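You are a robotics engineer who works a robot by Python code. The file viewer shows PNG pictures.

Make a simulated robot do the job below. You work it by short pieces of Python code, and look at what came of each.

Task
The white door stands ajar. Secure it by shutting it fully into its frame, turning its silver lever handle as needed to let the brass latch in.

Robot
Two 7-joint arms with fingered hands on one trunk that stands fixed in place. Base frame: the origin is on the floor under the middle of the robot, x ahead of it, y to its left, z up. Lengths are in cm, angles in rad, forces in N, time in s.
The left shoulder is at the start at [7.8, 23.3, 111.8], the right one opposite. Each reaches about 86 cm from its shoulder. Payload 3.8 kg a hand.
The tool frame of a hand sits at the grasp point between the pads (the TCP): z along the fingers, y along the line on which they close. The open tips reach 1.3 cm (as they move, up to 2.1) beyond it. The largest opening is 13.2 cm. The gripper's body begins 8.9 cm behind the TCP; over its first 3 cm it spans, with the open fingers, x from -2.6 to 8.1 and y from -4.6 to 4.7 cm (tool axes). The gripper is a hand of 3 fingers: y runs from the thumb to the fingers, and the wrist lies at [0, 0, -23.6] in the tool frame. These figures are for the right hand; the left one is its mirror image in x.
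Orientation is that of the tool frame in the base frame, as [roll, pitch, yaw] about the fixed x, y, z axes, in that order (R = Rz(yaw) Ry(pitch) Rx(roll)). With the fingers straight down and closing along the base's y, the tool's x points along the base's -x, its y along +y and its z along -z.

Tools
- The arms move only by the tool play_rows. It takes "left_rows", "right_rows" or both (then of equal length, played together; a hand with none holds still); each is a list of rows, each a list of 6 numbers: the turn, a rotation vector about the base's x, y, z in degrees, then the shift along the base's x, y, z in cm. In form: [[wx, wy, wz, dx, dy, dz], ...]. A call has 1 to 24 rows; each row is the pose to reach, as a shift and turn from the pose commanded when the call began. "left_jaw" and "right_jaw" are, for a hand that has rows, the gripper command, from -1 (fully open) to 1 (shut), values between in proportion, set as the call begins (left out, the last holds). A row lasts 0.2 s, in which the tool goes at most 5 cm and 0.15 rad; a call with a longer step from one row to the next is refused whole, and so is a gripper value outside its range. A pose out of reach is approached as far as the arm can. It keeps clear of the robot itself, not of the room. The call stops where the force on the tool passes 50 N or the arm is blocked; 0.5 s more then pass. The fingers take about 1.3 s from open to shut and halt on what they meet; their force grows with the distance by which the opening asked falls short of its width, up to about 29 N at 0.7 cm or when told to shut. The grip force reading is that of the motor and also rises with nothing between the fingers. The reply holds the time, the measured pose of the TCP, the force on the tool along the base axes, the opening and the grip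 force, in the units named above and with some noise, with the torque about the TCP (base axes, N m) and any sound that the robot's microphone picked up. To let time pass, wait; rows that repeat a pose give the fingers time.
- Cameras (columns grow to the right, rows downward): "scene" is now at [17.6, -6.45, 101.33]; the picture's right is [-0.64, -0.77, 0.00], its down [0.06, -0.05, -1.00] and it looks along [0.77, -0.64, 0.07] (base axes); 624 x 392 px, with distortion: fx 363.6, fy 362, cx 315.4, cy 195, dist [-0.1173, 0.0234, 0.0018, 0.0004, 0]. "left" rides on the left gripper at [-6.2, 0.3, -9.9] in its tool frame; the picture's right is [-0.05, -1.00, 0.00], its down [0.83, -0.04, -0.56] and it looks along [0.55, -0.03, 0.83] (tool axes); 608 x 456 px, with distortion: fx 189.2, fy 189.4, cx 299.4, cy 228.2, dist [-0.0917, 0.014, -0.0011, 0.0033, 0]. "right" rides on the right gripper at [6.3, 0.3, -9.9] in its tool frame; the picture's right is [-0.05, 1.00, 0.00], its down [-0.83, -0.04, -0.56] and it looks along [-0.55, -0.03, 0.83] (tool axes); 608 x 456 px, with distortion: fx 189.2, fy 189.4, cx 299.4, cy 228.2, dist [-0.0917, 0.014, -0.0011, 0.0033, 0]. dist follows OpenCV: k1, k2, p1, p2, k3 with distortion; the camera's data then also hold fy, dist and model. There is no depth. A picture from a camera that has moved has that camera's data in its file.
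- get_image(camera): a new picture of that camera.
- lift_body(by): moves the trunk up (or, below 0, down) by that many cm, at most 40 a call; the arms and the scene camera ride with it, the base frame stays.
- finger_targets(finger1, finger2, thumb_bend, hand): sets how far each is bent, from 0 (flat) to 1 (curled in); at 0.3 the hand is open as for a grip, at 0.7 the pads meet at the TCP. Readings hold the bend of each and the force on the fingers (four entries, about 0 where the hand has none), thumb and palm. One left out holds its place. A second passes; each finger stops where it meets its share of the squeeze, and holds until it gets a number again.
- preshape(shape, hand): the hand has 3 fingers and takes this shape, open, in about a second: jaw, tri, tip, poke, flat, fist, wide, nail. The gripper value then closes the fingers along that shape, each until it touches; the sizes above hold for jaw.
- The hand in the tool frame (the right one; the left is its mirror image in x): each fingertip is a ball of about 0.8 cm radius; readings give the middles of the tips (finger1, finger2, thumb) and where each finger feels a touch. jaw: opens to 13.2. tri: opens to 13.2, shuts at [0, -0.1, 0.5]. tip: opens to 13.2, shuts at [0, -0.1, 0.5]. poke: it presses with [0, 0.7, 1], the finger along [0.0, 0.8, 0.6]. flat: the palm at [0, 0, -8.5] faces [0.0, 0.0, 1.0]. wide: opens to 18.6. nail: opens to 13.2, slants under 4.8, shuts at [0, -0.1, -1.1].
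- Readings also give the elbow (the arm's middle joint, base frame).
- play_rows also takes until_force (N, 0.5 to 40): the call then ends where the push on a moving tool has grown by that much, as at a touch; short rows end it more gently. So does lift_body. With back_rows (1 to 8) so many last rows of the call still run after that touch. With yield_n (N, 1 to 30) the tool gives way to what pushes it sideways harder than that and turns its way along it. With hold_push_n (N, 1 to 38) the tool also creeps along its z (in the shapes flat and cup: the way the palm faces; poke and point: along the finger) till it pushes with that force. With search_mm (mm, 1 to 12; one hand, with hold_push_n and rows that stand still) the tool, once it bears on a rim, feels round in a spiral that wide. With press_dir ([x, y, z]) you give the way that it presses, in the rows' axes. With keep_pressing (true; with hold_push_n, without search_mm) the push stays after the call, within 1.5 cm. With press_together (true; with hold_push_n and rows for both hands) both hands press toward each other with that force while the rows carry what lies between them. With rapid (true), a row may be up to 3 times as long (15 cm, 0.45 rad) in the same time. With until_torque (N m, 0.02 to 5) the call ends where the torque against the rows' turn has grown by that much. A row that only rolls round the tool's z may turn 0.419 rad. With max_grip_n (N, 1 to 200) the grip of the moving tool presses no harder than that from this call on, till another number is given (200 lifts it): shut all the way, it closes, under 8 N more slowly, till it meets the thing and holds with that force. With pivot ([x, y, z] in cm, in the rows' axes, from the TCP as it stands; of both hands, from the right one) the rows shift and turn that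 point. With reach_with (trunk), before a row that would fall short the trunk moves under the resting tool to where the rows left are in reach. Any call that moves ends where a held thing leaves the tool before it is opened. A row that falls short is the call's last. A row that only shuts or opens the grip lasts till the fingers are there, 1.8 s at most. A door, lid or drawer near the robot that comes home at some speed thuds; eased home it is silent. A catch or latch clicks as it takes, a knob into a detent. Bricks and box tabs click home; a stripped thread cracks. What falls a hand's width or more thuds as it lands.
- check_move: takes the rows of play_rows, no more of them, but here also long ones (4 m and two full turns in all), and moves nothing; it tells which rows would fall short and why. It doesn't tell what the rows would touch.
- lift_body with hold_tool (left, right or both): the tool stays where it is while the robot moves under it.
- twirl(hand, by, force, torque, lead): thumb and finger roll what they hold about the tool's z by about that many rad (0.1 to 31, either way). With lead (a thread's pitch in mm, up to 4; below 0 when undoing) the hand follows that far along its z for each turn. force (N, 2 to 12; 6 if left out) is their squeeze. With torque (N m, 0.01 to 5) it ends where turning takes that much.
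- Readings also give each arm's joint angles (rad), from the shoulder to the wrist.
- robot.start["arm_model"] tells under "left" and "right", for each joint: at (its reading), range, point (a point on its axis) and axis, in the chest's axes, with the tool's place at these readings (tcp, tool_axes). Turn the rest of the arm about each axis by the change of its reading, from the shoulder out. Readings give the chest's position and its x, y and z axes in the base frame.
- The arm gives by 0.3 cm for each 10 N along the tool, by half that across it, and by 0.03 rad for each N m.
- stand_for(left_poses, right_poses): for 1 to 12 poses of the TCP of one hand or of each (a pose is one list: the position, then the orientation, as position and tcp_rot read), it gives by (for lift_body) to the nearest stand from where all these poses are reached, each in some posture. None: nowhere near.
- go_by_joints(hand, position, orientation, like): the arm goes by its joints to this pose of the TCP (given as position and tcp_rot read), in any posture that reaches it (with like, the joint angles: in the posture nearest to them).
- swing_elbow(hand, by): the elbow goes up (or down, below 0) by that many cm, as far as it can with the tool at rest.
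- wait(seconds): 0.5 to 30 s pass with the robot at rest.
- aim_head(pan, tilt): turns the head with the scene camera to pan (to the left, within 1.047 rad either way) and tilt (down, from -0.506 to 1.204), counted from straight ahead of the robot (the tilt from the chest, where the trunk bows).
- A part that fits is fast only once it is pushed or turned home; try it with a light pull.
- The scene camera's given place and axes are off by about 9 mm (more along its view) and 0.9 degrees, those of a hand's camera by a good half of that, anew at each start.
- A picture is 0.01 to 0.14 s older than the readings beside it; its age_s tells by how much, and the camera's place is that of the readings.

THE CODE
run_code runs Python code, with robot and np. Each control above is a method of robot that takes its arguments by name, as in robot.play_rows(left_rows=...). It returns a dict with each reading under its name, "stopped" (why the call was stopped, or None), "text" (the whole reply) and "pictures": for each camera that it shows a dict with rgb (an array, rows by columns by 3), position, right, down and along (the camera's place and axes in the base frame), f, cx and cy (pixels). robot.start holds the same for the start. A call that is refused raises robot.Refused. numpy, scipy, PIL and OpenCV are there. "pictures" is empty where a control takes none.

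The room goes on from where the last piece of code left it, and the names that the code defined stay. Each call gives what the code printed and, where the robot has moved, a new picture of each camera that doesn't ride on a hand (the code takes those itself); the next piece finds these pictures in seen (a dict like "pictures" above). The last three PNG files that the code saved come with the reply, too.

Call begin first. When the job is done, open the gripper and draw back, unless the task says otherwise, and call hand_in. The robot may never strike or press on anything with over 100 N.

Request:
begin()

```text
The code runs in /workdir/runs/start0.
t: 0.0
left_position: [43.34, -6.49, 107.44]
left_tcp_rot: [-3.141, -0.001, 3.141]
left_force: [0.4, -0.8, 0.1]
left_ft_torque: [0.03, 0.02, 0.0]
left_opening: 13.18
left_finger_force: 0.0
left_shape: jaw
left_bend: [0.3, 0.3, 0.3]
left_finger forces: [0.0, 0.0, 0.0, 0.0, 0.0, 0.1]
left_fingertips: [[-1.15, 7.39, 0.49], [1.33, 7.36, 0.5], [-0.02, -7.48, 0.32]]
left_joint angles: [2.382, 0.579, -1.281, 1.452, -1.152, 1.721, -0.126]
left_elbow: [36.94, 22.21, 125.4]
right_position: [32.0, -39.4, 113.27]
right_tcp_rot: [-3.141, -0.002, -3.141]
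right_force: [0.3, 0.0, 0.9]
right_ft_torque: [0.02, 0.02, 0.0]
right_opening: 13.18
right_finger_force: 0.0
right_shape: jaw
right_bend: [0.3, 0.3, 0.3]
right_finger forces: [0.0, 0.0, 0.1, 0.0, 0.1, 0.0]
right_fingertips: [[1.25, 7.34, 0.49], [-1.2, 7.37, 0.46], [-0.05, -7.51, 0.38]]
right_joint angles: [1.016, 2.391, -0.248, 1.937, -0.749, 1.695, 1.939]
right_elbow: [3.79, -48.1, 130.98]
trunk travel left (down, up): [-40.0, 8.2]
chest position: [3.43, 0.06, 110.04]
chest axes: [[0.9148, -0.0002, -0.4039], [0.0002, 1.0, 0.0], [0.4039, -0.0001, 0.9148]]
head pan, tilt: [-0.695, -0.075]
at 0 s; pictures: scene
```

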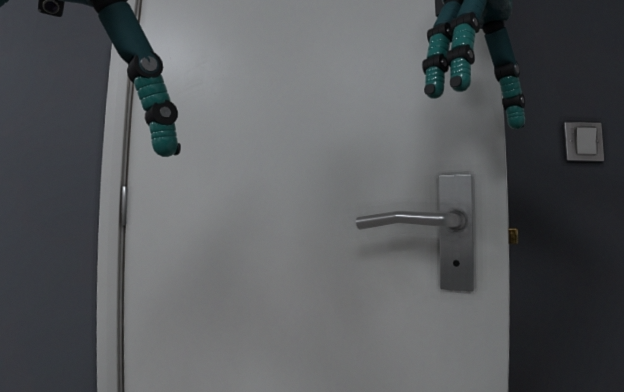

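```python
from PIL import Image
import json
print(robot.start.keys())
print(json.dumps(robot.start['arm_model'], default=str))
def save(p,name,scale=1):
    im=Image.fromarray(np.asarray(p['rgb']).astype(np.uint8))
    if scale!=1: im=im.resize((int(im.width*scale),int(im.height*scale)),Image.LANCZOS)
    im.save(name)
def info(p): return {k:v for k,v in p.items() if k!='rgb'}
P={}
for c in ['scene','left','right']:
    r=robot.get_image(camera=c)
    p=r['pictures'][c]; P[c+'0']=p
    print(c,info(p)); save(p,c+'0.png',2)
```

```text
dict_keys(['stopped', 'text', 't', 'left_position', 'left_tcp_rot', 'left_force', 'left_ft_torque', 'left_opening', 'left_finger_force', 'left_shape', 'left_bend', 'left_finger forces', 'left_fingertips', 'left_joint angles', 'left_elbow', 'right_position', 'right_tcp_rot', 'right_force', 'right_ft_torque', 'right_opening', 'right_finger_force', 'right_shape', 'right_bend', 'right_finger forces', 'right_fingertips', 'right_joint angles', 'right_elbow', 'trunk travel left (down, up)', 'chest position', 'chest axes', 'head pan, tilt', 'pictures', 'arm_model'])
{"left": {"at": [2.38325, 0.5791, -1.28125, 1.45211, -1.15139, 1.72037, -0.12531], "range": [[-1.15192, 2.96706], [-0.40143, 2.56563], [-2.56563, 2.56563], [0.03491, 2.51327], [-2.86234, 2.86234], [-2.00713, 2.00713], [-3.00197, 3.00197]], "point": [[2.0, 17.39, 0.0], [3.4, 23.25, 3.36], [9.8, 23.8, 10.6], [24.64, 22.14, 27.77], [27.1, 13.32, 31.71], [28.17, -6.54, 35.48], [30.39, -6.54, 30.45]], "axis": [[0.0, -0.9553, -0.2955], [-0.7259, -0.2033, 0.6571], [-0.6612, -0.057, -0.7481], [0.7498, -0.0843, -0.6563], [-0.0528, 0.9811, -0.1863], [0.9077, 0.1249, 0.4006], [-0.4038, 0.0001, 0.9149]], "slides": [false, false, false, false, false, false, false], "tcp": [37.71, -6.54, 13.86], "tool_axes":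 [[-0.9149, 0.0, -0.4038], [0.0001, 1.0, -0.0001], [0.4038, -0.0001, -0.9149]]}, "right": {"at": [1.01596, 2.39197, -0.24714, 1.93662, -0.74822, 1.69524, 1.93854], "range": [[-1.15192, 2.96706], [-0.40143, 2.56563], [-2.56563, 2.56563], [0.03491, 2.51327], [-2.86234, 2.86234], [-2.00713, 2.00713], [-3.00197, 3.00197]], "point": [[2.0, -17.39, 0.0], [3.73, -24.01, 0.92], [-0.36, -31.27, 5.82], [-7.86, -47.94, 19.38], [-0.71, -46.52, 26.19], [15.41, -39.31, 36.06], [17.63, -39.3, 31.03]], "axis": [[0.0, -0.9553, 0.2955], [-0.5268, -0.2512, -0.812], [-0.4232, -0.751, 0.5068], [-0.5859, 0.6535, 0.4793], [0.7968, 0.3566, 0.4878], [-0.3288, 0.9332, -0.1451], [0.4042, 0.0002, -0.9147]], "slides": [false, false, false, false, false, false, false], "tcp": [24.96, -39.3, 14.44], "tool_axes": [[-0.9147, 0.0002, -0.4042], [0.0001, 1.0, 0.0003], [0.4042, 0.0002, -0.9147]]}}
scene {'position': array([ 17.6 ,  -6.45, 101.33]), 'right': array([-0.6407, -0.7678,  0.    ]), 'down': array([ 0.0571, -0.0477, -0.9972]), 'along': array([ 0.7657, -0.6389,  0.0744]), 'f': 363.6, 'cx': 315.4, 'cy': 195.0, 'fy': 362.0, 'dist': array([-0.1173,  0.0234,  0.0018,  0.0004,  0.    ]), 'model': 'radial', 'age_s': 0.104}
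left {'position': array([ 49.66,  -6.26, 117.47]), 'right': array([ 0.052 , -0.9987, -0.0016]), 'down': array([-0.831 , -0.0441,  0.5545]), 'along': array([-0.5538, -0.0275, -0.8322]), 'f': 189.2, 'cx': 299.4, 'cy': 228.2, 'fy': 189.4, 'dist': array([-0.0917,  0.014 , -0.0011,  0.0033,  0.    ]), 'model': 'radial', 'age_s': 0.119}
right {'position': array([ 25.79, -38.95, 123.12]), 'right': array([0.053 , 0.9986, 0.0014]), 'down': array([ 0.8302, -0.0449,  0.5556]), 'along': array([ 0.5549, -0.0283, -0.8314]), 'f': 189.2, 'cx': 299.4, 'cy': 228.2, 'fy': 189.4, 'dist': array([-0.0917,  0.014 , -0.0011,  0.0033,  0.    ]), 'model': 'radial', 'age_s': 0.111}
at 0 s; pictures: scene0.png, left0.png, right0.png
```

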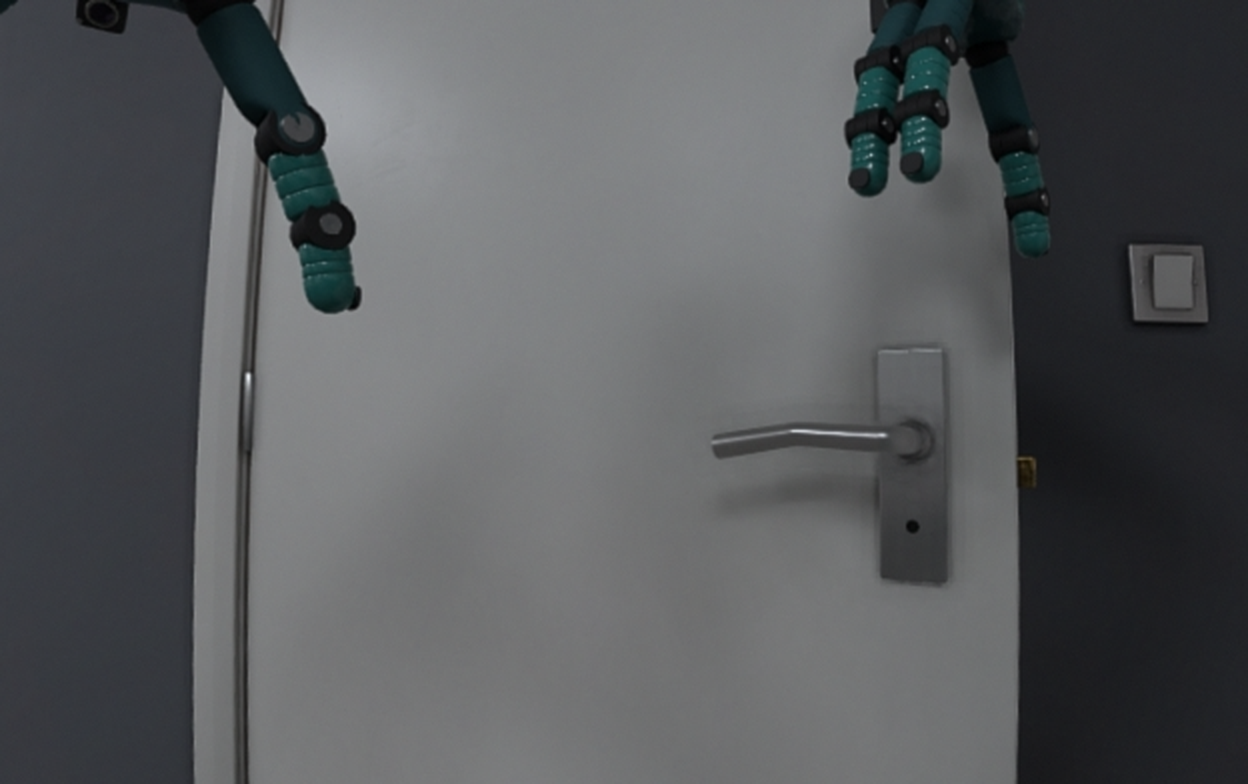

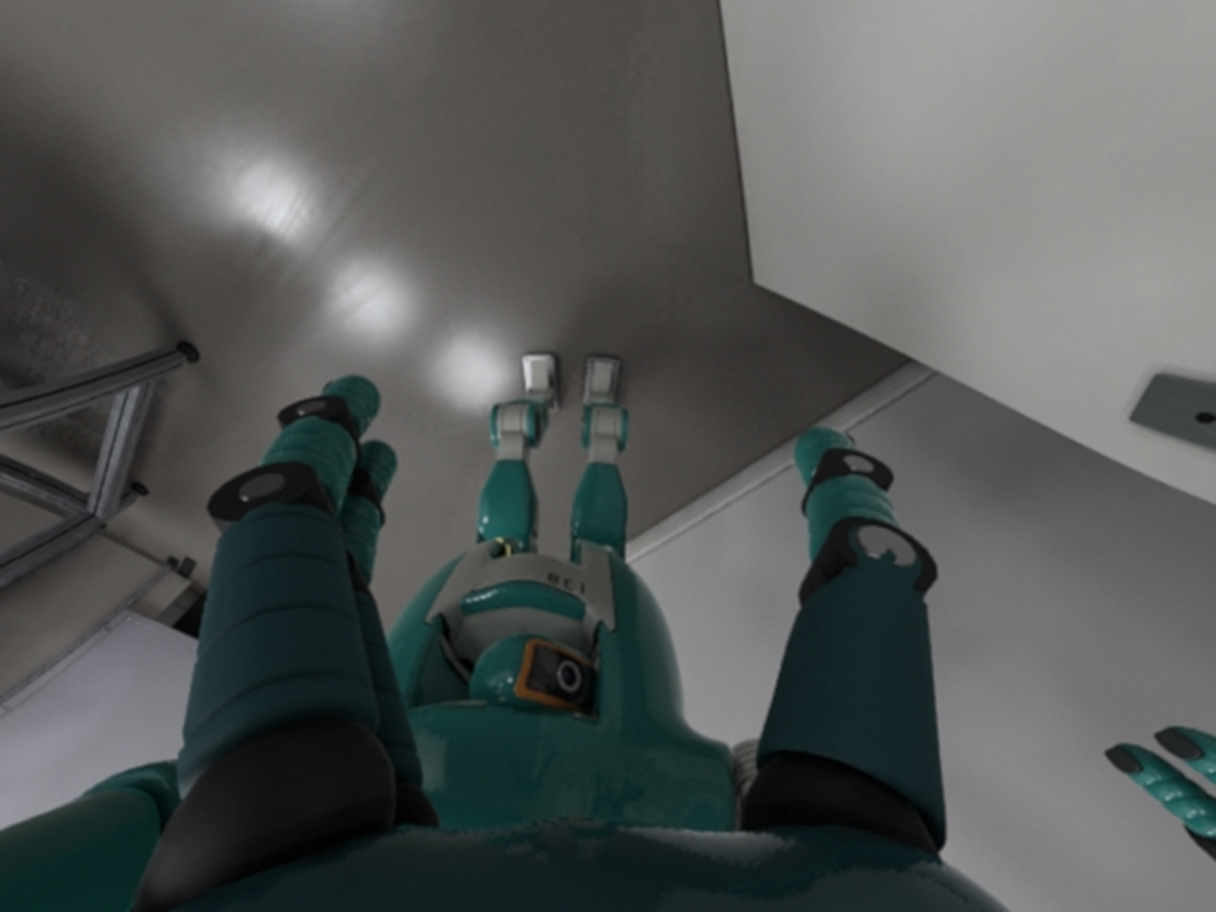

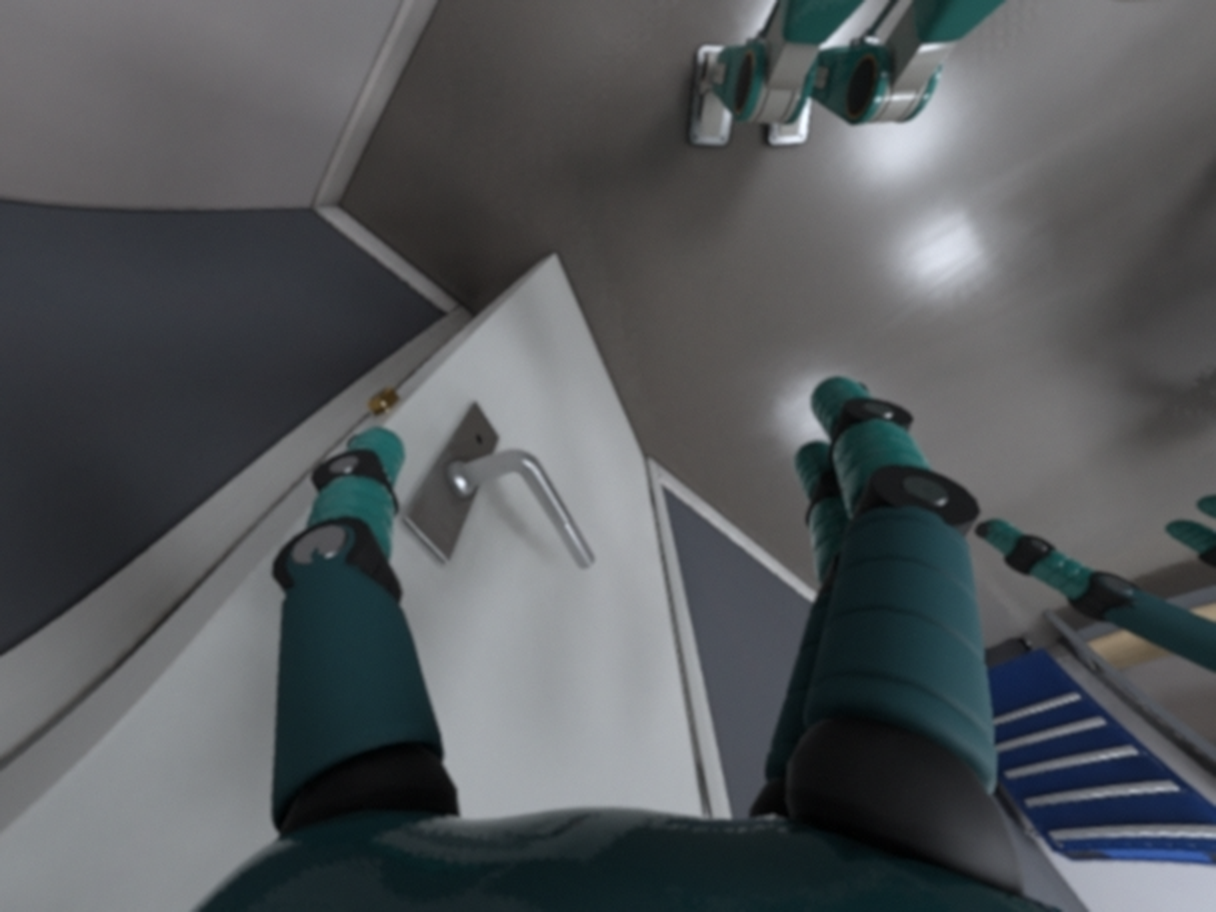

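```python
import cv2
from scipy.spatial.transform import Rotation as Rot
np.set_printoptions(precision=2,suppress=True,linewidth=160)
def K(p): return np.array([[p['f'],0,p['cx']],[0,p.get('fy',p['f']),p['cy']],[0,0,1.]])
def ray(p,u,v):
    x=cv2.undistortPointsIter(np.array([[[u,v]]],float),K(p),np.array(p['dist'],float),None,None,(cv2.TERM_CRITERIA_COUNT|cv2.TERM_CRITERIA_EPS,100,1e-9))[0,0]
    d=x[0]*np.array(p['right'])+x[1]*np.array(p['down'])+np.array(p['along'])
    return np.array(p['position'],float),d/np.linalg.norm(d)
def proj(p,X):
    X=np.atleast_2d(X).astype(float)-p['position']
    c=np.stack([X@p['right'],X@p['down'],X@p['along']],1)
    return cv2.projectPoints(c,np.zeros(3),np.zeros(3),K(p),np.array(p['dist'],float))[0][:,0]
def tri(obs):
    A=np.zeros((3,3));b=np.zeros(3);rs=[]
    for p,u,v in obs:
        o,d=ray(p,u,v);M=np.eye(3)-np.outer(d,d);A+=M;b+=M@o;rs.append((o,d))
    X=np.linalg.solve(A,b)
    return X,np.array([np.linalg.norm(np.cross(X-o,d)) for o,d in rs])
def onz(p,u,v,z=0):
    o,d=ray(p,u,v);return o+d*(z-o[2])/d[2]
def crop(p,box,name,s=5):
    im=Image.fromarray(np.asarray(p['rgb']).astype(np.uint8)).crop(box)
    im.resize((im.width*s,im.height*s),Image.BICUBIC).save(name)
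S,Rr,L=P['scene0'],P['right0'],P['left0']
h=lambda u,v:(u/2-.25,v/2-.25)
print('latch',tri([(S,*h(1026,472)),(Rr,*h(383,402))]))
print('keyhole',tri([(S,*h(912,526)),(Rr,*h(479,439)),(L,*h(1206,417))]))
print('tip',tri([(S,*h(715,446)),(Rr,*h(588,563))]))
print('plate TL',tri([(S,*h(878,349)),(Rr,*h(446,563))]))
print('plate TR',tri([(S,*h(944,348)),(Rr,*h(405,518))]))
print('plate BR',tri([(S,*h(948,583)),(Rr,*h(476,402))]))
print('plate BL',tri([(S,*h(881,579)),(Rr,*h(499,438))]))
print('door corner',onz(Rr,*h(555,254),1),onz(L,*h(754,283),1), tri([(Rr,*h(555,254)),(L,*h(754,283))]))
print('hinge bottom',onz(Rr,*h(645,457),1))
print('wall', onz(Rr,*h(340,205)),onz(Rr,*h(462,306)),onz(Rr,*h(655,458)),onz(Rr,*h(815,590)), onz(Rr,*h(438,0)))
crop(S,(330,150,550,310),'a.png')
crop(Rr,(160,160,340,320),'b.png',6)
```

```text
latch (array([ 36.11, -54.83,  99.47]), array([0.01, 0.01]))
keyhole (array([ 41.36, -49.81,  96.25]), array([0.23, 0.03, 0.22]))
tip (array([ 51.01, -41.34, 101.33]), array([0.17, 0.17]))
plate TL (array([ 43.51, -49.47, 107.67]), array([0.01, 0.01]))
plate TR (array([ 39.67, -50.9 , 107.53]), array([0.12, 0.12]))
plate BR (array([ 39.64, -50.76,  92.53]), array([0.07, 0.07]))
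plate BL (array([ 43.58, -49.41,  92.45]), array([0.01, 0.01]))
door corner [ 35.62 -52.36   1.  ] [ 34.91 -51.61   1.  ] (array([ 35.25, -52.09,   0.6 ]), array([0.51, 0.51]))
hinge bottom [108.3  -25.39   1.  ]
wall [  16.95 -113.56    0.  ] [ 48.44 -83.56   0.  ] [109.67 -21.34   0.  ] [200.43  68.07   0.  ] [-22.19 -74.68   0.  ]
at 0 s; pictures: a.png, b.png
```

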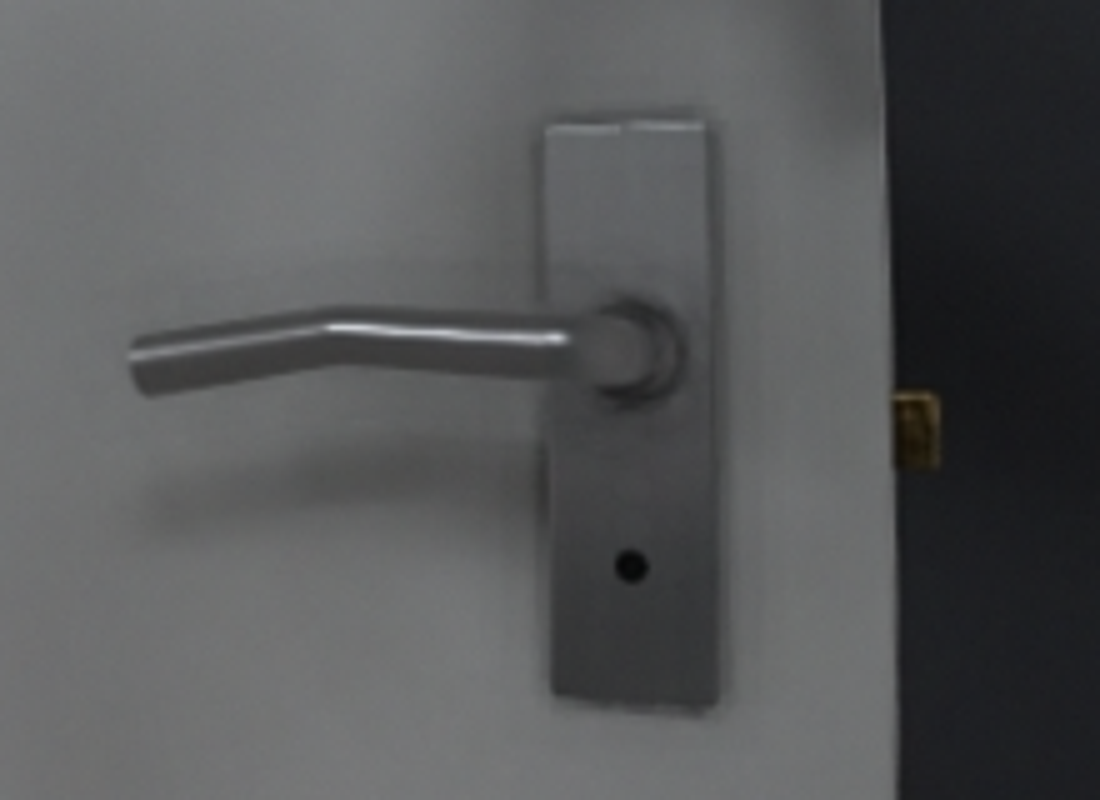

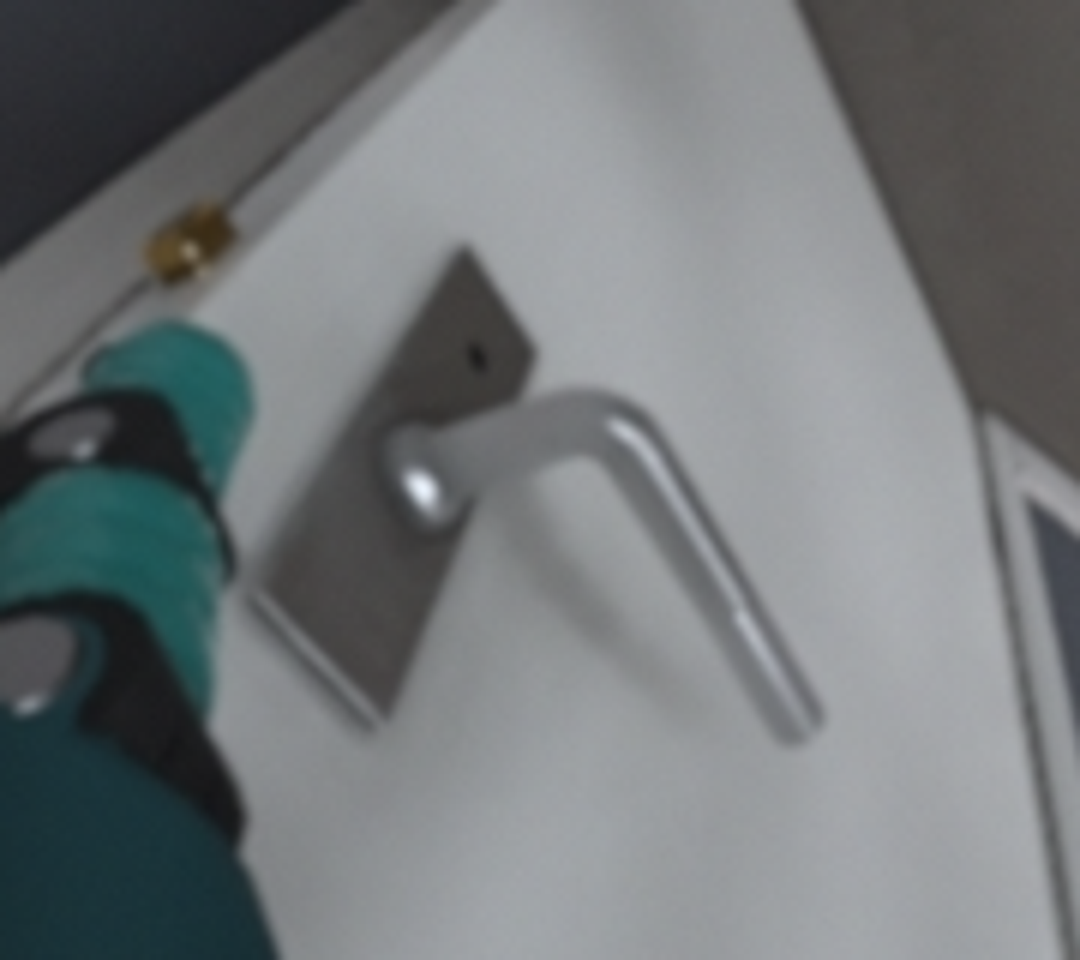

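```python
def shot(c,name,s=2):
    p=robot.get_image(camera=c)['pictures'][c];P[name]=p;save(p,name+'.png',s);return p
robot.aim_head(pan=0.6,tilt=0.1); shot('scene','s_left')
robot.aim_head(pan=-0.45,tilt=0.65); shot('scene','s_down')
robot.aim_head(pan=-1.04,tilt=0.0); shot('scene','s_right')
for k in ['s_left','s_down','s_right']: print(info(P[k]))
```

```text
{'position': array([18.5 ,  5.93, 99.54]), 'right': array([ 0.57, -0.82,  0.  ]), 'down': array([-0.08, -0.06, -1.  ]), 'along': array([ 0.82,  0.56, -0.1 ]), 'f': 363.6, 'cx': 315.4, 'cy': 195.0, 'fy': 362.0, 'dist': array([-0.12,  0.02,  0.  ,  0.  ,  0.  ]), 'model': 'radial', 'age_s': 0.103}
{'position': array([18.6 , -4.21, 93.84]), 'right': array([-0.43, -0.9 ,  0.  ]), 'down': array([-0.55,  0.26, -0.8 ]), 'along': array([ 0.72, -0.35, -0.61]), 'f': 363.6, 'cx': 315.4, 'cy': 195.0, 'fy': 362.0, 'dist': array([-0.12,  0.02,  0.  ,  0.  ,  0.  ]), 'model': 'radial', 'age_s': 0.108}
{'position': array([ 17.04,  -7.37, 100.56]), 'right': array([-0.72, -0.7 ,  0.  ]), 'down': array([-0.,  0., -1.]), 'along': array([ 0.7 , -0.72, -0.  ]), 'f': 363.6, 'cx': 315.4, 'cy': 195.0, 'fy': 362.0, 'dist': array([-0.12,  0.02,  0.  ,  0.  ,  0.  ]), 'model': 'radial', 'age_s': 0.11}
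at 5 s; pictures: scene, s_left.png, s_down.png, s_right.png
```

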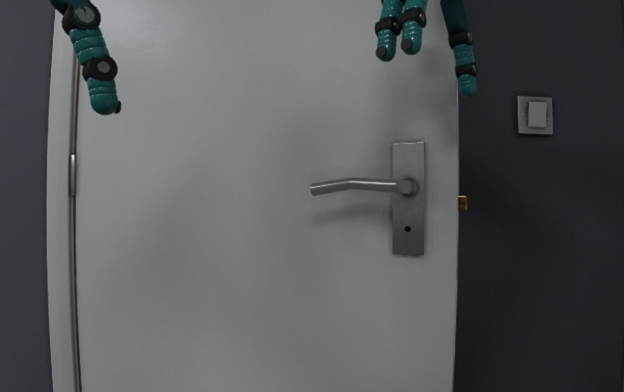

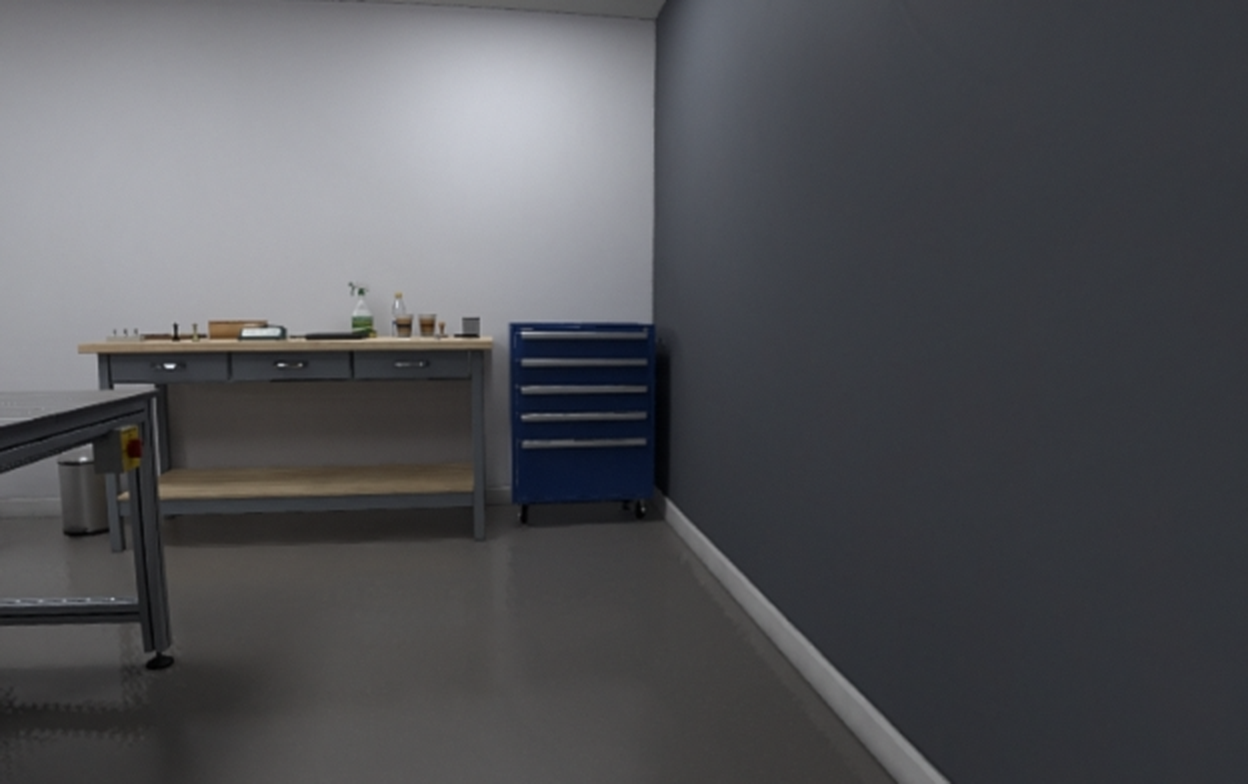

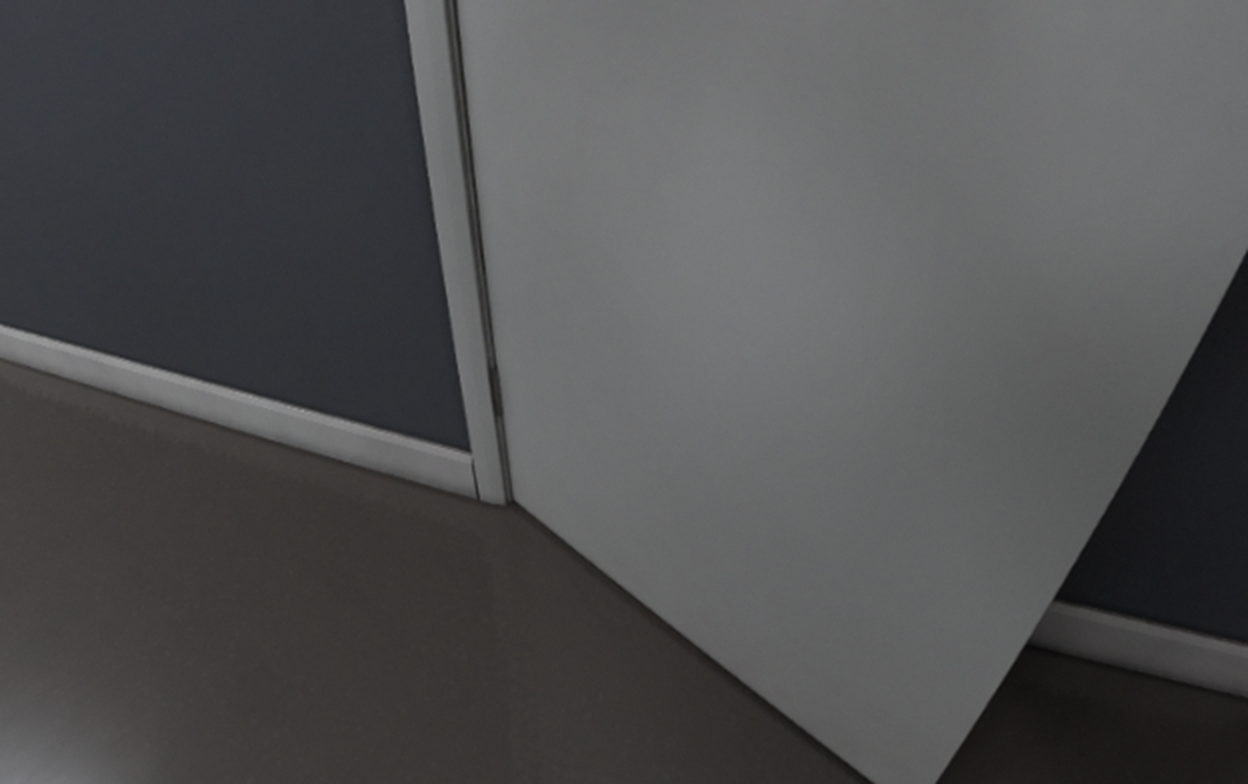

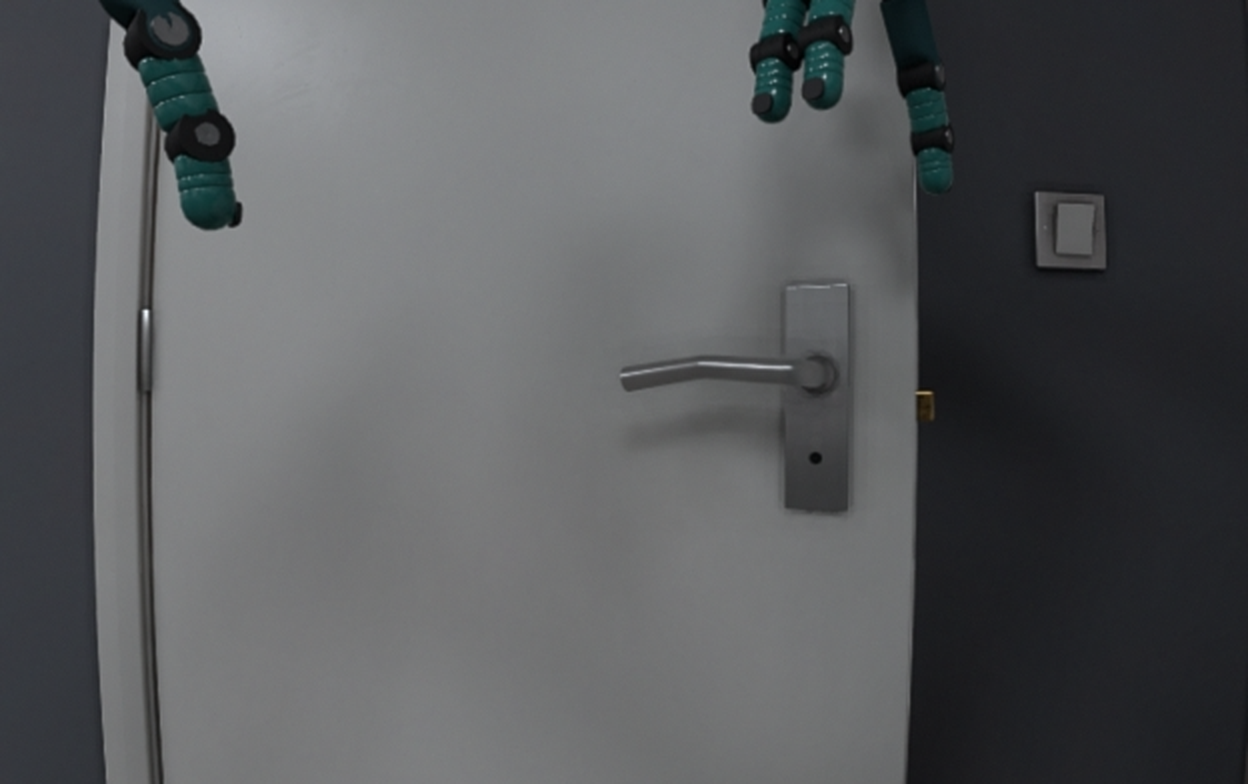

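```python
D=P['s_down'];SR=P['s_right']
print('hinge',onz(D,*h(513,500),0.8),onz(D,*h(505,505)),onz(D,*h(480,499)))
print('wall',onz(D,*h(0,358)),onz(D,*h(476,498)),onz(D,*h(1030,645)),onz(D,*h(1246,697)))
print('door bottom',onz(D,*h(876,783),0.8))
hh=lambda u,v:(330+u/5-.4,150+v/5-.4)
hb=lambda u,v:(160+u/6-.42,160+v/6-.42)
print('kink',tri([(S,*hh(330,335)),(Rr,*hb(735,622))]))
print('tip',tri([(S,*hh(138,368)),(Rr,*hb(803,728))]))
print('elbow',tri([(S,*hh(605,352)),(Rr,*hb(600,418))]))
print('hub',tri([(S,*hh(632,353)),(Rr,*hb(425,475))]))
print('switch',tri([(S,*h(1168,283)),(SR,*h(1070,230))]))
def door_R(a_deg,turn_deg=0):
    a=np.radians(a_deg); u=np.array([np.cos(a),np.sin(a),0]); n=np.array([np.sin(a),-np.cos(a),0])
    R0=np.stack([u,[0,0,1],n],1)
    return Rot.from_rotvec(-n*np.radians(turn_deg)).as_matrix()@R0
print(np.linalg.det(door_R(20)), door_R(20,30))
def rpy(R): return Rot.from_matrix(R).as_euler('xyz')
Hn=np.array([108.3,-25.0,0])
hub=np.array([41.4,-49.9,101.8])
def pose_on(a,turn,r=7,off=5.0,H=None):
    H=Hn if H is None else H
    Rz=Rot.from_euler('z',a-20,degrees=True).as_matrix()
    hb_=H+Rz@(hub-H); R=door_R(a,turn)
    return hb_+R[:,0]*r-R[:,2]*off,R
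poses=[pose_on(20,0,off=15),pose_on(20,0),pose_on(20,40),pose_on(33,40),pose_on(46,40),pose_on(46,0),pose_on(46,0,off=15)]
for p,R in poses: print(p,rpy(R))
print(robot.stand_for(right_poses=[list(p)+list(rpy(R)) for p,R in poses])['text'])
st=robot.wait(seconds=0.5)
def cur(st,hand='right'): return np.array(st[hand+'_position']),Rot.from_euler('xyz',st[hand+'_tcp_rot']).as_matrix()
def row(p0,R0,p,R): return list(np.degrees(Rot.from_matrix(R@R0.T).as_rotvec()))+list(p-p0)
p0,R0=cur(st)
print(robot.check_move(right_rows=[row(p0,R0,np.array([36,-28,112.]),R0)]+[row(p0,R0,p,R) for p,R in poses])['text'])
```

```text
hinge [108.98 -24.48   0.8 ] [109.19 -22.97   0.  ] [112.54 -19.35   0.  ]
wall [211.19  78.8    0.  ] [113.09 -18.77   0.  ] [ 46.45 -84.37   0.  ] [  23.98 -106.66    0.  ]
door bottom [ 41.07 -49.47   0.8 ]
kink (array([ 45.86, -42.75, 102.11]), array([0.22, 0.22]))
tip (array([ 51.04, -41.38, 101.26]), array([0.15, 0.15]))
elbow (array([ 39.79, -45.26, 101.61]), array([0.22, 0.22]))
hub (array([ 41.42, -49.78, 101.54]), array([0.07, 0.07]))
switch (array([ 35.09, -93.28, 117.8 ]), array([0.07, 0.07]))
1.0 [[ 0.81  0.47  0.34]
 [ 0.3   0.17 -0.94]
 [-0.5   0.87 -0.  ]]
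[ 42.85 -33.41 101.8 ] [1.57 0.   0.35]
[ 46.27 -42.81 101.8 ] [1.57 0.   0.35]
[ 44.73 -43.37  97.3 ] [1.57 0.7  0.35]
[ 50.49 -57.2   97.3 ] [1.57 0.7  0.58]
[ 59.21 -69.38  97.3 ] [1.57 0.7  0.8 ]
[ 60.35 -68.2  101.8 ] [1.57 0.   0.8 ]
[ 53.16 -61.25 101.8 ] [1.57 0.   0.8 ]
by: 0.0
right hand would fall short: row 2, 3, 4, 5, 6, 7, 8 (row 2: joint 2, 7 at its end (1 is at the shoulder); short by 9.6 cm and 2.077 rad; another posture of the arm reaches the last pose; with reach_with the robot looks for a place from which the rows are in reach)
right fingertips at the last pose, as now bent (base frame): [[54.4, -60.6, 109.1], [52.7, -62.4, 109.1], [53.5, -61.4, 94.2]]
at 6 s; pictures: scene
```

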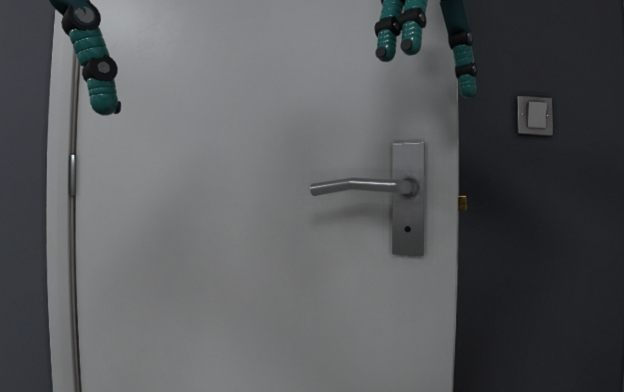

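```python
from scipy.optimize import least_squares
AM=robot.start['arm_model']
def fk(q,hand='right',st=st):
    m=AM[hand];R=np.eye(3);t=np.zeros(3);pts=[]
    for i in range(7):
        pt=np.array(m['point'][i]);ax=np.array(m['axis'][i]);ax=ax/np.linalg.norm(ax)
        pts.append(R@pt+t)
        Ri=Rot.from_rotvec(ax*(q[i]-m['at'][i])).as_matrix()
        t=R@(pt-Ri@pt)+t;R=R@Ri
    C=np.array(st['chest axes']).T;c=np.array(st['chest position'])
    return C@(R@np.array(m['tcp'])+t)+c, C@R@np.array(m['tool_axes']).T, np.array([C@x+c for x in pts])
print(fk(st['right_joint angles']))
def ik(p,R,q0,hand='right',w=0.02):
    rg=np.array(AM[hand]['range'])
    def f(q):
        pp,RR,_=fk(q,hand)
        return np.r_[pp-p,30*Rot.from_matrix(RR@R.T).as_rotvec(),w*(q-q0)]
    s=least_squares(f,np.clip(q0,rg[:,0]+.06,rg[:,1]-.06),bounds=(rg[:,0]+.05,rg[:,1]-.05))
    return s.x,np.linalg.norm(s.fun[:6])
Fl=np.diag([-1,-1,1.])
rng=np.random.default_rng(0)
rg=np.array(AM['right']['range'])
for name,F in [('fingers top',np.eye(3)),('thumb top',Fl)]:
    print(name)
    sols=[]
    for k in range(25):
        q,e=ik(poses[1][0],poses[1][1]@F,rng.uniform(rg[:,0],rg[:,1]))
        if e<0.1: sols.append((np.min(np.minimum(q-rg[:,0],rg[:,1]-q)),q))
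    for m,q in sorted(sols,key=lambda x:-x[0])[:10]: print(round(m,2),q,fk(q)[2][3])
print(robot.check_move(right_rows=[row(p0,R0,np.array([36,-28,112.]),R0)]+[row(p0,R0,p,R@Fl) for p,R in poses])['text'])
```

```text
(array([ 32.1 , -39.25, 113.12]), array([[-1.,  0., -0.],
       [ 0.,  1.,  0.],
       [ 0.,  0., -1.]]), array([[  5.26, -17.33, 109.23],
       [  7.21, -23.95, 109.38],
       [  5.46, -31.22, 115.5 ],
       [  4.09, -47.9 , 130.92],
       [ 13.38, -46.48, 134.26],
       [ 32.11, -39.27, 136.76],
       [ 32.11, -39.26, 131.26]]))
fingers top
0.28 [ 0.73  0.23 -0.01  2.24 -1.3  -1.63  0.64] [ 19.54 -28.26  79.72]
0.05 [ 0.76  0.55 -0.21  2.24  2.02  1.96 -2.37] [ 21.44 -37.36  83.55]
0.05 [ 0.83 -0.35  0.37  2.24  1.61  1.   -2.6 ] [ 18.14 -10.8   81.89]
0.05 [ 0.76  0.55 -0.21  2.24  2.02  1.96 -2.37] [ 21.44 -37.36  83.55]
0.05 [ 0.76  0.55 -0.21  2.24 -1.12 -1.96  0.77] [ 21.45 -37.36  83.55]
0.05 [ 0.76  0.55 -0.21  2.24 -1.12 -1.96  0.77] [ 21.45 -37.36  83.55]
0.05 [ 0.83 -0.35  0.37  2.24 -1.53 -1.    0.54] [ 18.14 -10.8   81.89]
0.05 [ 0.83 -0.35  0.37  2.24 -1.53 -1.    0.54] [ 18.14 -10.8   81.89]
0.05 [ 0.83 -0.35  0.37  2.24 -1.53 -1.    0.54] [ 18.14 -10.8   81.89]
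thumb top
0.28 [ 0.76 -0.11  0.19  2.24  1.71  1.28  0.57] [ 18.38 -18.17  79.53]
0.1 [ 0.75  0.5  -0.18  2.24 -1.15 -1.91 -2.39] [ 21.11 -36.07  82.74]
0.05 [ 0.83 -0.35  0.37  2.24 -1.53 -1.   -2.6 ] [ 18.14 -10.8   81.89]
0.05 [ 0.76  0.55 -0.21  2.24  2.02  1.96  0.77] [ 21.44 -37.36  83.55]
0.05 [ 0.76  0.55 -0.21  2.24  2.02  1.96  0.77] [ 21.44 -37.36  83.55]
0.05 [ 0.83 -0.35  0.37  2.24  1.61  1.    0.54] [ 18.13 -10.8   81.89]
0.05 [ 0.83 -0.35  0.37  2.24  1.61  1.    0.54] [ 18.13 -10.8   81.89]
right hand would fall short: row 2, 3, 4, 5, 6, 7, 8 (row 2: joint 2, 6 at its end (1 is at the shoulder); short by 5.9 cm and 0.698 rad; another posture of the arm reaches the last pose; with reach_with the robot looks for a place from which the rows are in reach)
right fingertips at the last pose, as now bent (base frame): [[52.7, -62.4, 94.3], [54.4, -60.6, 94.3], [53.5, -61.4, 109.2]]
at 6 s; pictures: scene
```

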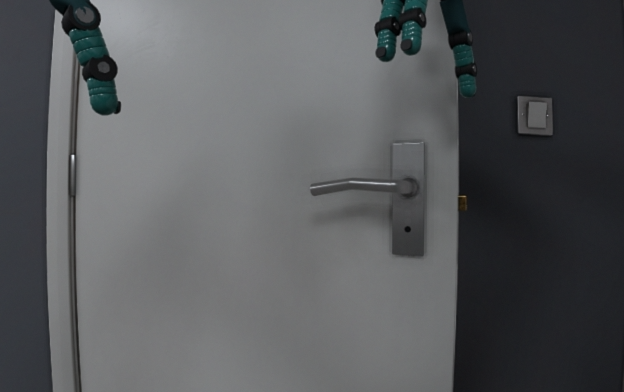

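```python
q=np.array([0.73,0.23,-0.01,2.24,-1.3,-1.63,0.64])
for p,R in poses:
    q,e=ik(p,R,q);print(p,q,round(e,2),fk(q)[2][3])
def show(r,hand='right'):
    print('t',r['t'],'stop',r['stopped'],'pos',np.array(r[hand+'_position']),'rot',r[hand+'_tcp_rot'],'F',r[hand+'_force'],'T',r[hand+'_ft_torque'],'open',r[hand+'_opening'],'ff',r[hand+'_finger forces'],'q',r[hand+'_joint angles'],'elb',r[hand+'_elbow'])
    for l in r['text'].split('\n'):
        if any(w in l.lower() for w in ['sound','click','thud','short','heard','micro']): print('  !!',l)
def line_rows(p0,R0,p,R,step=2.5,astep=0.1):
    rv=Rot.from_matrix(R@R0.T).as_rotvec();d=np.array(p)-p0
    n=max(1,int(np.ceil(max(np.linalg.norm(d)/step,np.linalg.norm(rv)/astep))))
    return [list(np.degrees(rv)*k/n)+list(d*k/n) for k in range(1,n+1)]
pl,Rl=cur(st,'left')
rows=line_rows(pl,Rl,[40,30,107.4],Rl)
print(robot.check_move(left_rows=rows)['text'])
st=robot.play_rows(left_rows=rows);show(st,'left')
p0,R0=cur(st)
rows=line_rows(p0,R0,[42,-14,113],R0)
print(robot.check_move(right_rows=rows)['text'])
```

```text
[ 42.85 -33.41 101.8 ] [ 0.74  0.07 -0.28  2.27 -1.59 -1.75  0.59] 0.0 [ 18.88 -22.61  79.18]
[ 46.27 -42.81 101.8 ] [ 0.73  0.22 -0.01  2.24 -1.3  -1.62  0.64] 0.0 [ 19.51 -28.07  79.68]
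[ 44.73 -43.37  97.3 ] [ 0.59  0.29 -0.08  2.23 -1.28 -1.67  0.11] 0.0 [ 15.4  -31.09  78.76]
[ 50.49 -57.2   97.3 ] [ 0.47  0.55  0.29  2.1  -0.71 -1.26  0.2 ] 0.0 [ 12.31 -40.28  81.65]
[ 59.21 -69.38  97.3 ] [ 0.52  0.83  0.41  1.6  -0.35 -0.73  0.26] 0.0 [ 14.4  -47.27  87.91]
[ 60.35 -68.2  101.8 ] [ 0.71  0.67  0.59  1.65 -0.24 -0.77  0.53] 0.0 [ 19.59 -42.75  86.05]
[ 53.16 -61.25 101.8 ] [ 0.54  0.53  0.59  2.06 -0.27 -0.98  0.51] 0.0 [ 14.19 -40.17  82.06]
every row is in reach
left fingertips at the last pose, as now bent (base frame): [[41.3, 37.3, 107.0], [38.9, 37.3, 107.0], [40.1, 22.4, 107.1]]
t 9.0 stop None pos [ 39.93  29.88 107.51] rot [-3.139, -0.001, 3.139] F [-0.1, 0.3, -0.6] T [0.02, -0.01, -0.02] open 13.18 ff [0.0, 0.0, 0.0, 0.0, 0.0, 0.1] q [2.094, 1.649, -1.129, 2.014, -1.093, 1.843, -0.637] elb [21.0, 51.02, 121.42]
right hand would fall short: row 11 (row 11: joint 2 at its end (1 is at the shoulder); short by 2.4 cm and 0.0 rad; another posture of the arm reaches the last pose; with reach_with the robot looks for a place from which the rows are in reach)
right fingertips at the last pose, as now bent (base frame): [[40.8, -6.5, 112.4], [43.2, -6.5, 112.4], [42.0, -21.4, 112.5]]
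at 9 s; pictures: scene
```

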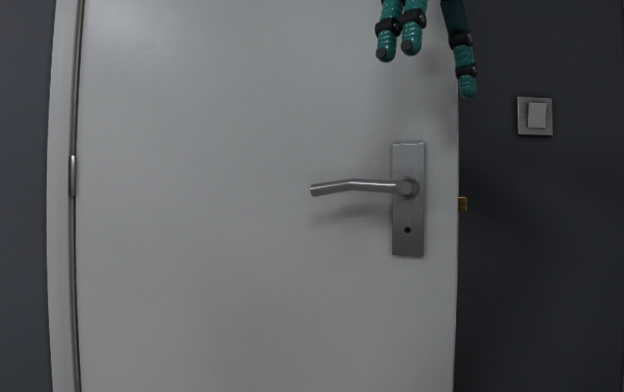

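```python
rows=line_rows(p0,R0,[44,-19,113],R0)
print(robot.check_move(right_rows=rows)['text'])
st=robot.play_rows(right_rows=rows);show(st)
qa=np.array(st['right_joint angles'])
nd=np.array([-np.sin(np.radians(20)),np.cos(np.radians(20)),0])
def clear(X): return (np.atleast_2d(X)-hub)@nd
def sim(qa,qb):
    for s in np.linspace(0,1,11):
        p,R,pts=fk(qa+(qb-qa)*s)
        tips=np.array([p+R@v for v in [[0,8,1],[0,-8,1],[8,0,-10]]])
        print(round(s,1),p,'z',R[:,2],'wr',pts[5],'elb',pts[3],'clr',clear(tips).min().round(1),clear(pts[5]).round(1))
for tgt,a in [([56,-16,106],75),([52,-22,104],55)]:
    qb,e=ik(np.array(tgt,float),door_R(a),np.array([0.73,0.23,-0.01,2.24,-1.3,-1.0,0.64]));print(qb,e)
    sim(qa,qb)
```

```text
every row is in reach
right fingertips at the last pose, as now bent (base frame): [[42.8, -11.5, 112.4], [45.2, -11.5, 112.4], [44.0, -26.4, 112.5]]
t 11.4 stop None pos [ 44.04 -18.91 113.01] rot [-3.139, -0.002, 3.14] F [0.4, 0.1, -0.3] T [-0.01, 0.01, -0.03] open 13.18 ff [0.0, 0.1, 0.0, 0.1, 0.0, 0.0] q [-0.372, 2.564, 1.299, 1.566, -0.878, 1.716, 2.449] elb [23.39, -40.34, 130.32]
[ 0.83 -0.02 -0.27  2.33 -0.8  -1.31  0.36] 1.9442951105283596e-05
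0.0 [ 44.16 -19.01 113.08] z [ 0. -0. -1.] wr [ 44.12 -18.99 136.71] elb [ 23.71 -39.95 130.52] clr 20.6 [28.1]
0.1 [ 48.01 -23.33 114.55] z [ 0.24  0.29 -0.93] wr [ 42.37 -30.13 136.47] elb [ 18.78 -46.58 128.28] clr 15.5 [18.2]
0.2 [ 51.23 -27.94 116.23] z [ 0.48  0.5  -0.72] wr [ 39.86 -39.87 133.17] elb [ 14.21 -51.84 123.53] clr 10.6 [10.]
0.3 [ 53.63 -32.56 117.53] z [ 0.68  0.61 -0.4 ] wr [ 37.52 -47.   127.06] elb [ 10.71 -55.25 116.7 ] clr 6.0 [4.1]
0.4 [ 55.29 -36.73 117.87] z [ 0.81  0.58 -0.05] wr [ 36.14 -50.52 119.07] elb [  8.79 -56.42 108.52] clr 1.8 [1.2]
0.5 [ 56.47 -39.79 116.88] z [0.86 0.43 0.26] wr [ 36.04 -49.94 110.71] elb [  8.63 -55.13  99.94] clr -1.4 [1.8]
0.6 [ 57.46 -40.94 114.56] z [0.87 0.19 0.46] wr [ 36.98 -45.36 103.62] elb [ 10.11 -51.35  91.94] clr -2.7 [5.8]
0.7 [ 58.39 -39.38 111.35] z [ 0.86 -0.08  0.51] wr [ 38.17 -37.57  99.23] elb [ 12.79 -45.3   85.44] clr -1.0 [12.7]
0.8 [ 59.01 -34.55 108.15] z [ 0.87 -0.28  0.42] wr [ 38.55 -27.94  98.33] elb [ 15.99 -37.43  81.16] clr 4.5 [21.6]
0.9 [ 58.59 -26.47 106.06] z [ 0.91 -0.35  0.22] wr [ 37.09 -18.15 100.87] elb [ 18.88 -28.37  79.46] clr 13.9 [31.3]
1.0 [ 56. -16. 106.] z [ 0.97 -0.26 -0.  ] wr [ 33.17  -9.88 106.  ] elb [ 20.68 -18.9   80.38] clr 26.3 [40.4]
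[ 0.73 -0.16 -0.29  2.3  -1.22 -1.3   0.45] 1.1655919532687945e-05
0.0 [ 44.16 -19.01 113.08] z [ 0. -0. -1.] wr [ 44.12 -18.99 136.71] elb [ 23.71 -39.95 130.52] clr 20.6 [28.1]
0.1 [ 48.73 -24.67 114.16] z [ 0.26  0.26 -0.93] wr [ 42.56 -30.84 136.12] elb [ 18.68 -46.89 127.97] clr 14.0 [17.5]
0.2 [ 52.26 -30.64 115.  ] z [ 0.52  0.44 -0.73] wr [ 40.   -41.15 132.26] elb [ 13.9  -52.29 122.83] clr 7.6 [8.7]
0.3 [ 54.65 -36.11 115.02] z [ 0.73  0.53 -0.44] wr [ 37.45 -48.56 125.39] elb [ 10.09 -55.6  115.58] clr 1.9 [2.6]
0.4 [ 56.1  -40.28 114.  ] z [ 0.86  0.5  -0.11] wr [ 35.76 -52.04 116.57] elb [  7.78 -56.44 106.99] clr -2.4 [-0.1]
0.5 [ 56.9  -42.55 112.15] z [0.91 0.36 0.2 ] wr [ 35.36 -51.06 107.43] elb [  7.19 -54.61  98.06] clr -4.8 [1.]
0.6 [ 57.22 -42.62 109.86] z [0.89 0.14 0.43] wr [ 36.08 -45.84  99.8 ] elb [  8.21 -50.15  89.86] clr -4.9 [5.6]
0.7 [ 57.09 -40.47 107.55] z [ 0.84 -0.13  0.52] wr [ 37.17 -37.3   95.22] elb [ 10.41 -43.37  83.35] clr -2.4 [13.3]
0.8 [ 56.37 -36.19 105.58] z [ 0.8  -0.39  0.47] wr [ 37.58 -27.    94.57] elb [ 13.11 -34.81  79.27] clr 2.9 [22.8]
0.9 [ 54.82 -29.95 104.27] z [ 0.78 -0.56  0.27] wr [ 36.28 -16.78  97.81] elb [ 15.52 -25.25  78.02] clr 11.1 [32.9]
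1.0 [ 52. -22. 104.] z [ 0.82 -0.57 -0.  ] wr [ 32.64  -8.44 104.  ] elb [ 16.86 -15.55  79.62] clr 21.8 [42.]
at 11 s; pictures: scene
```

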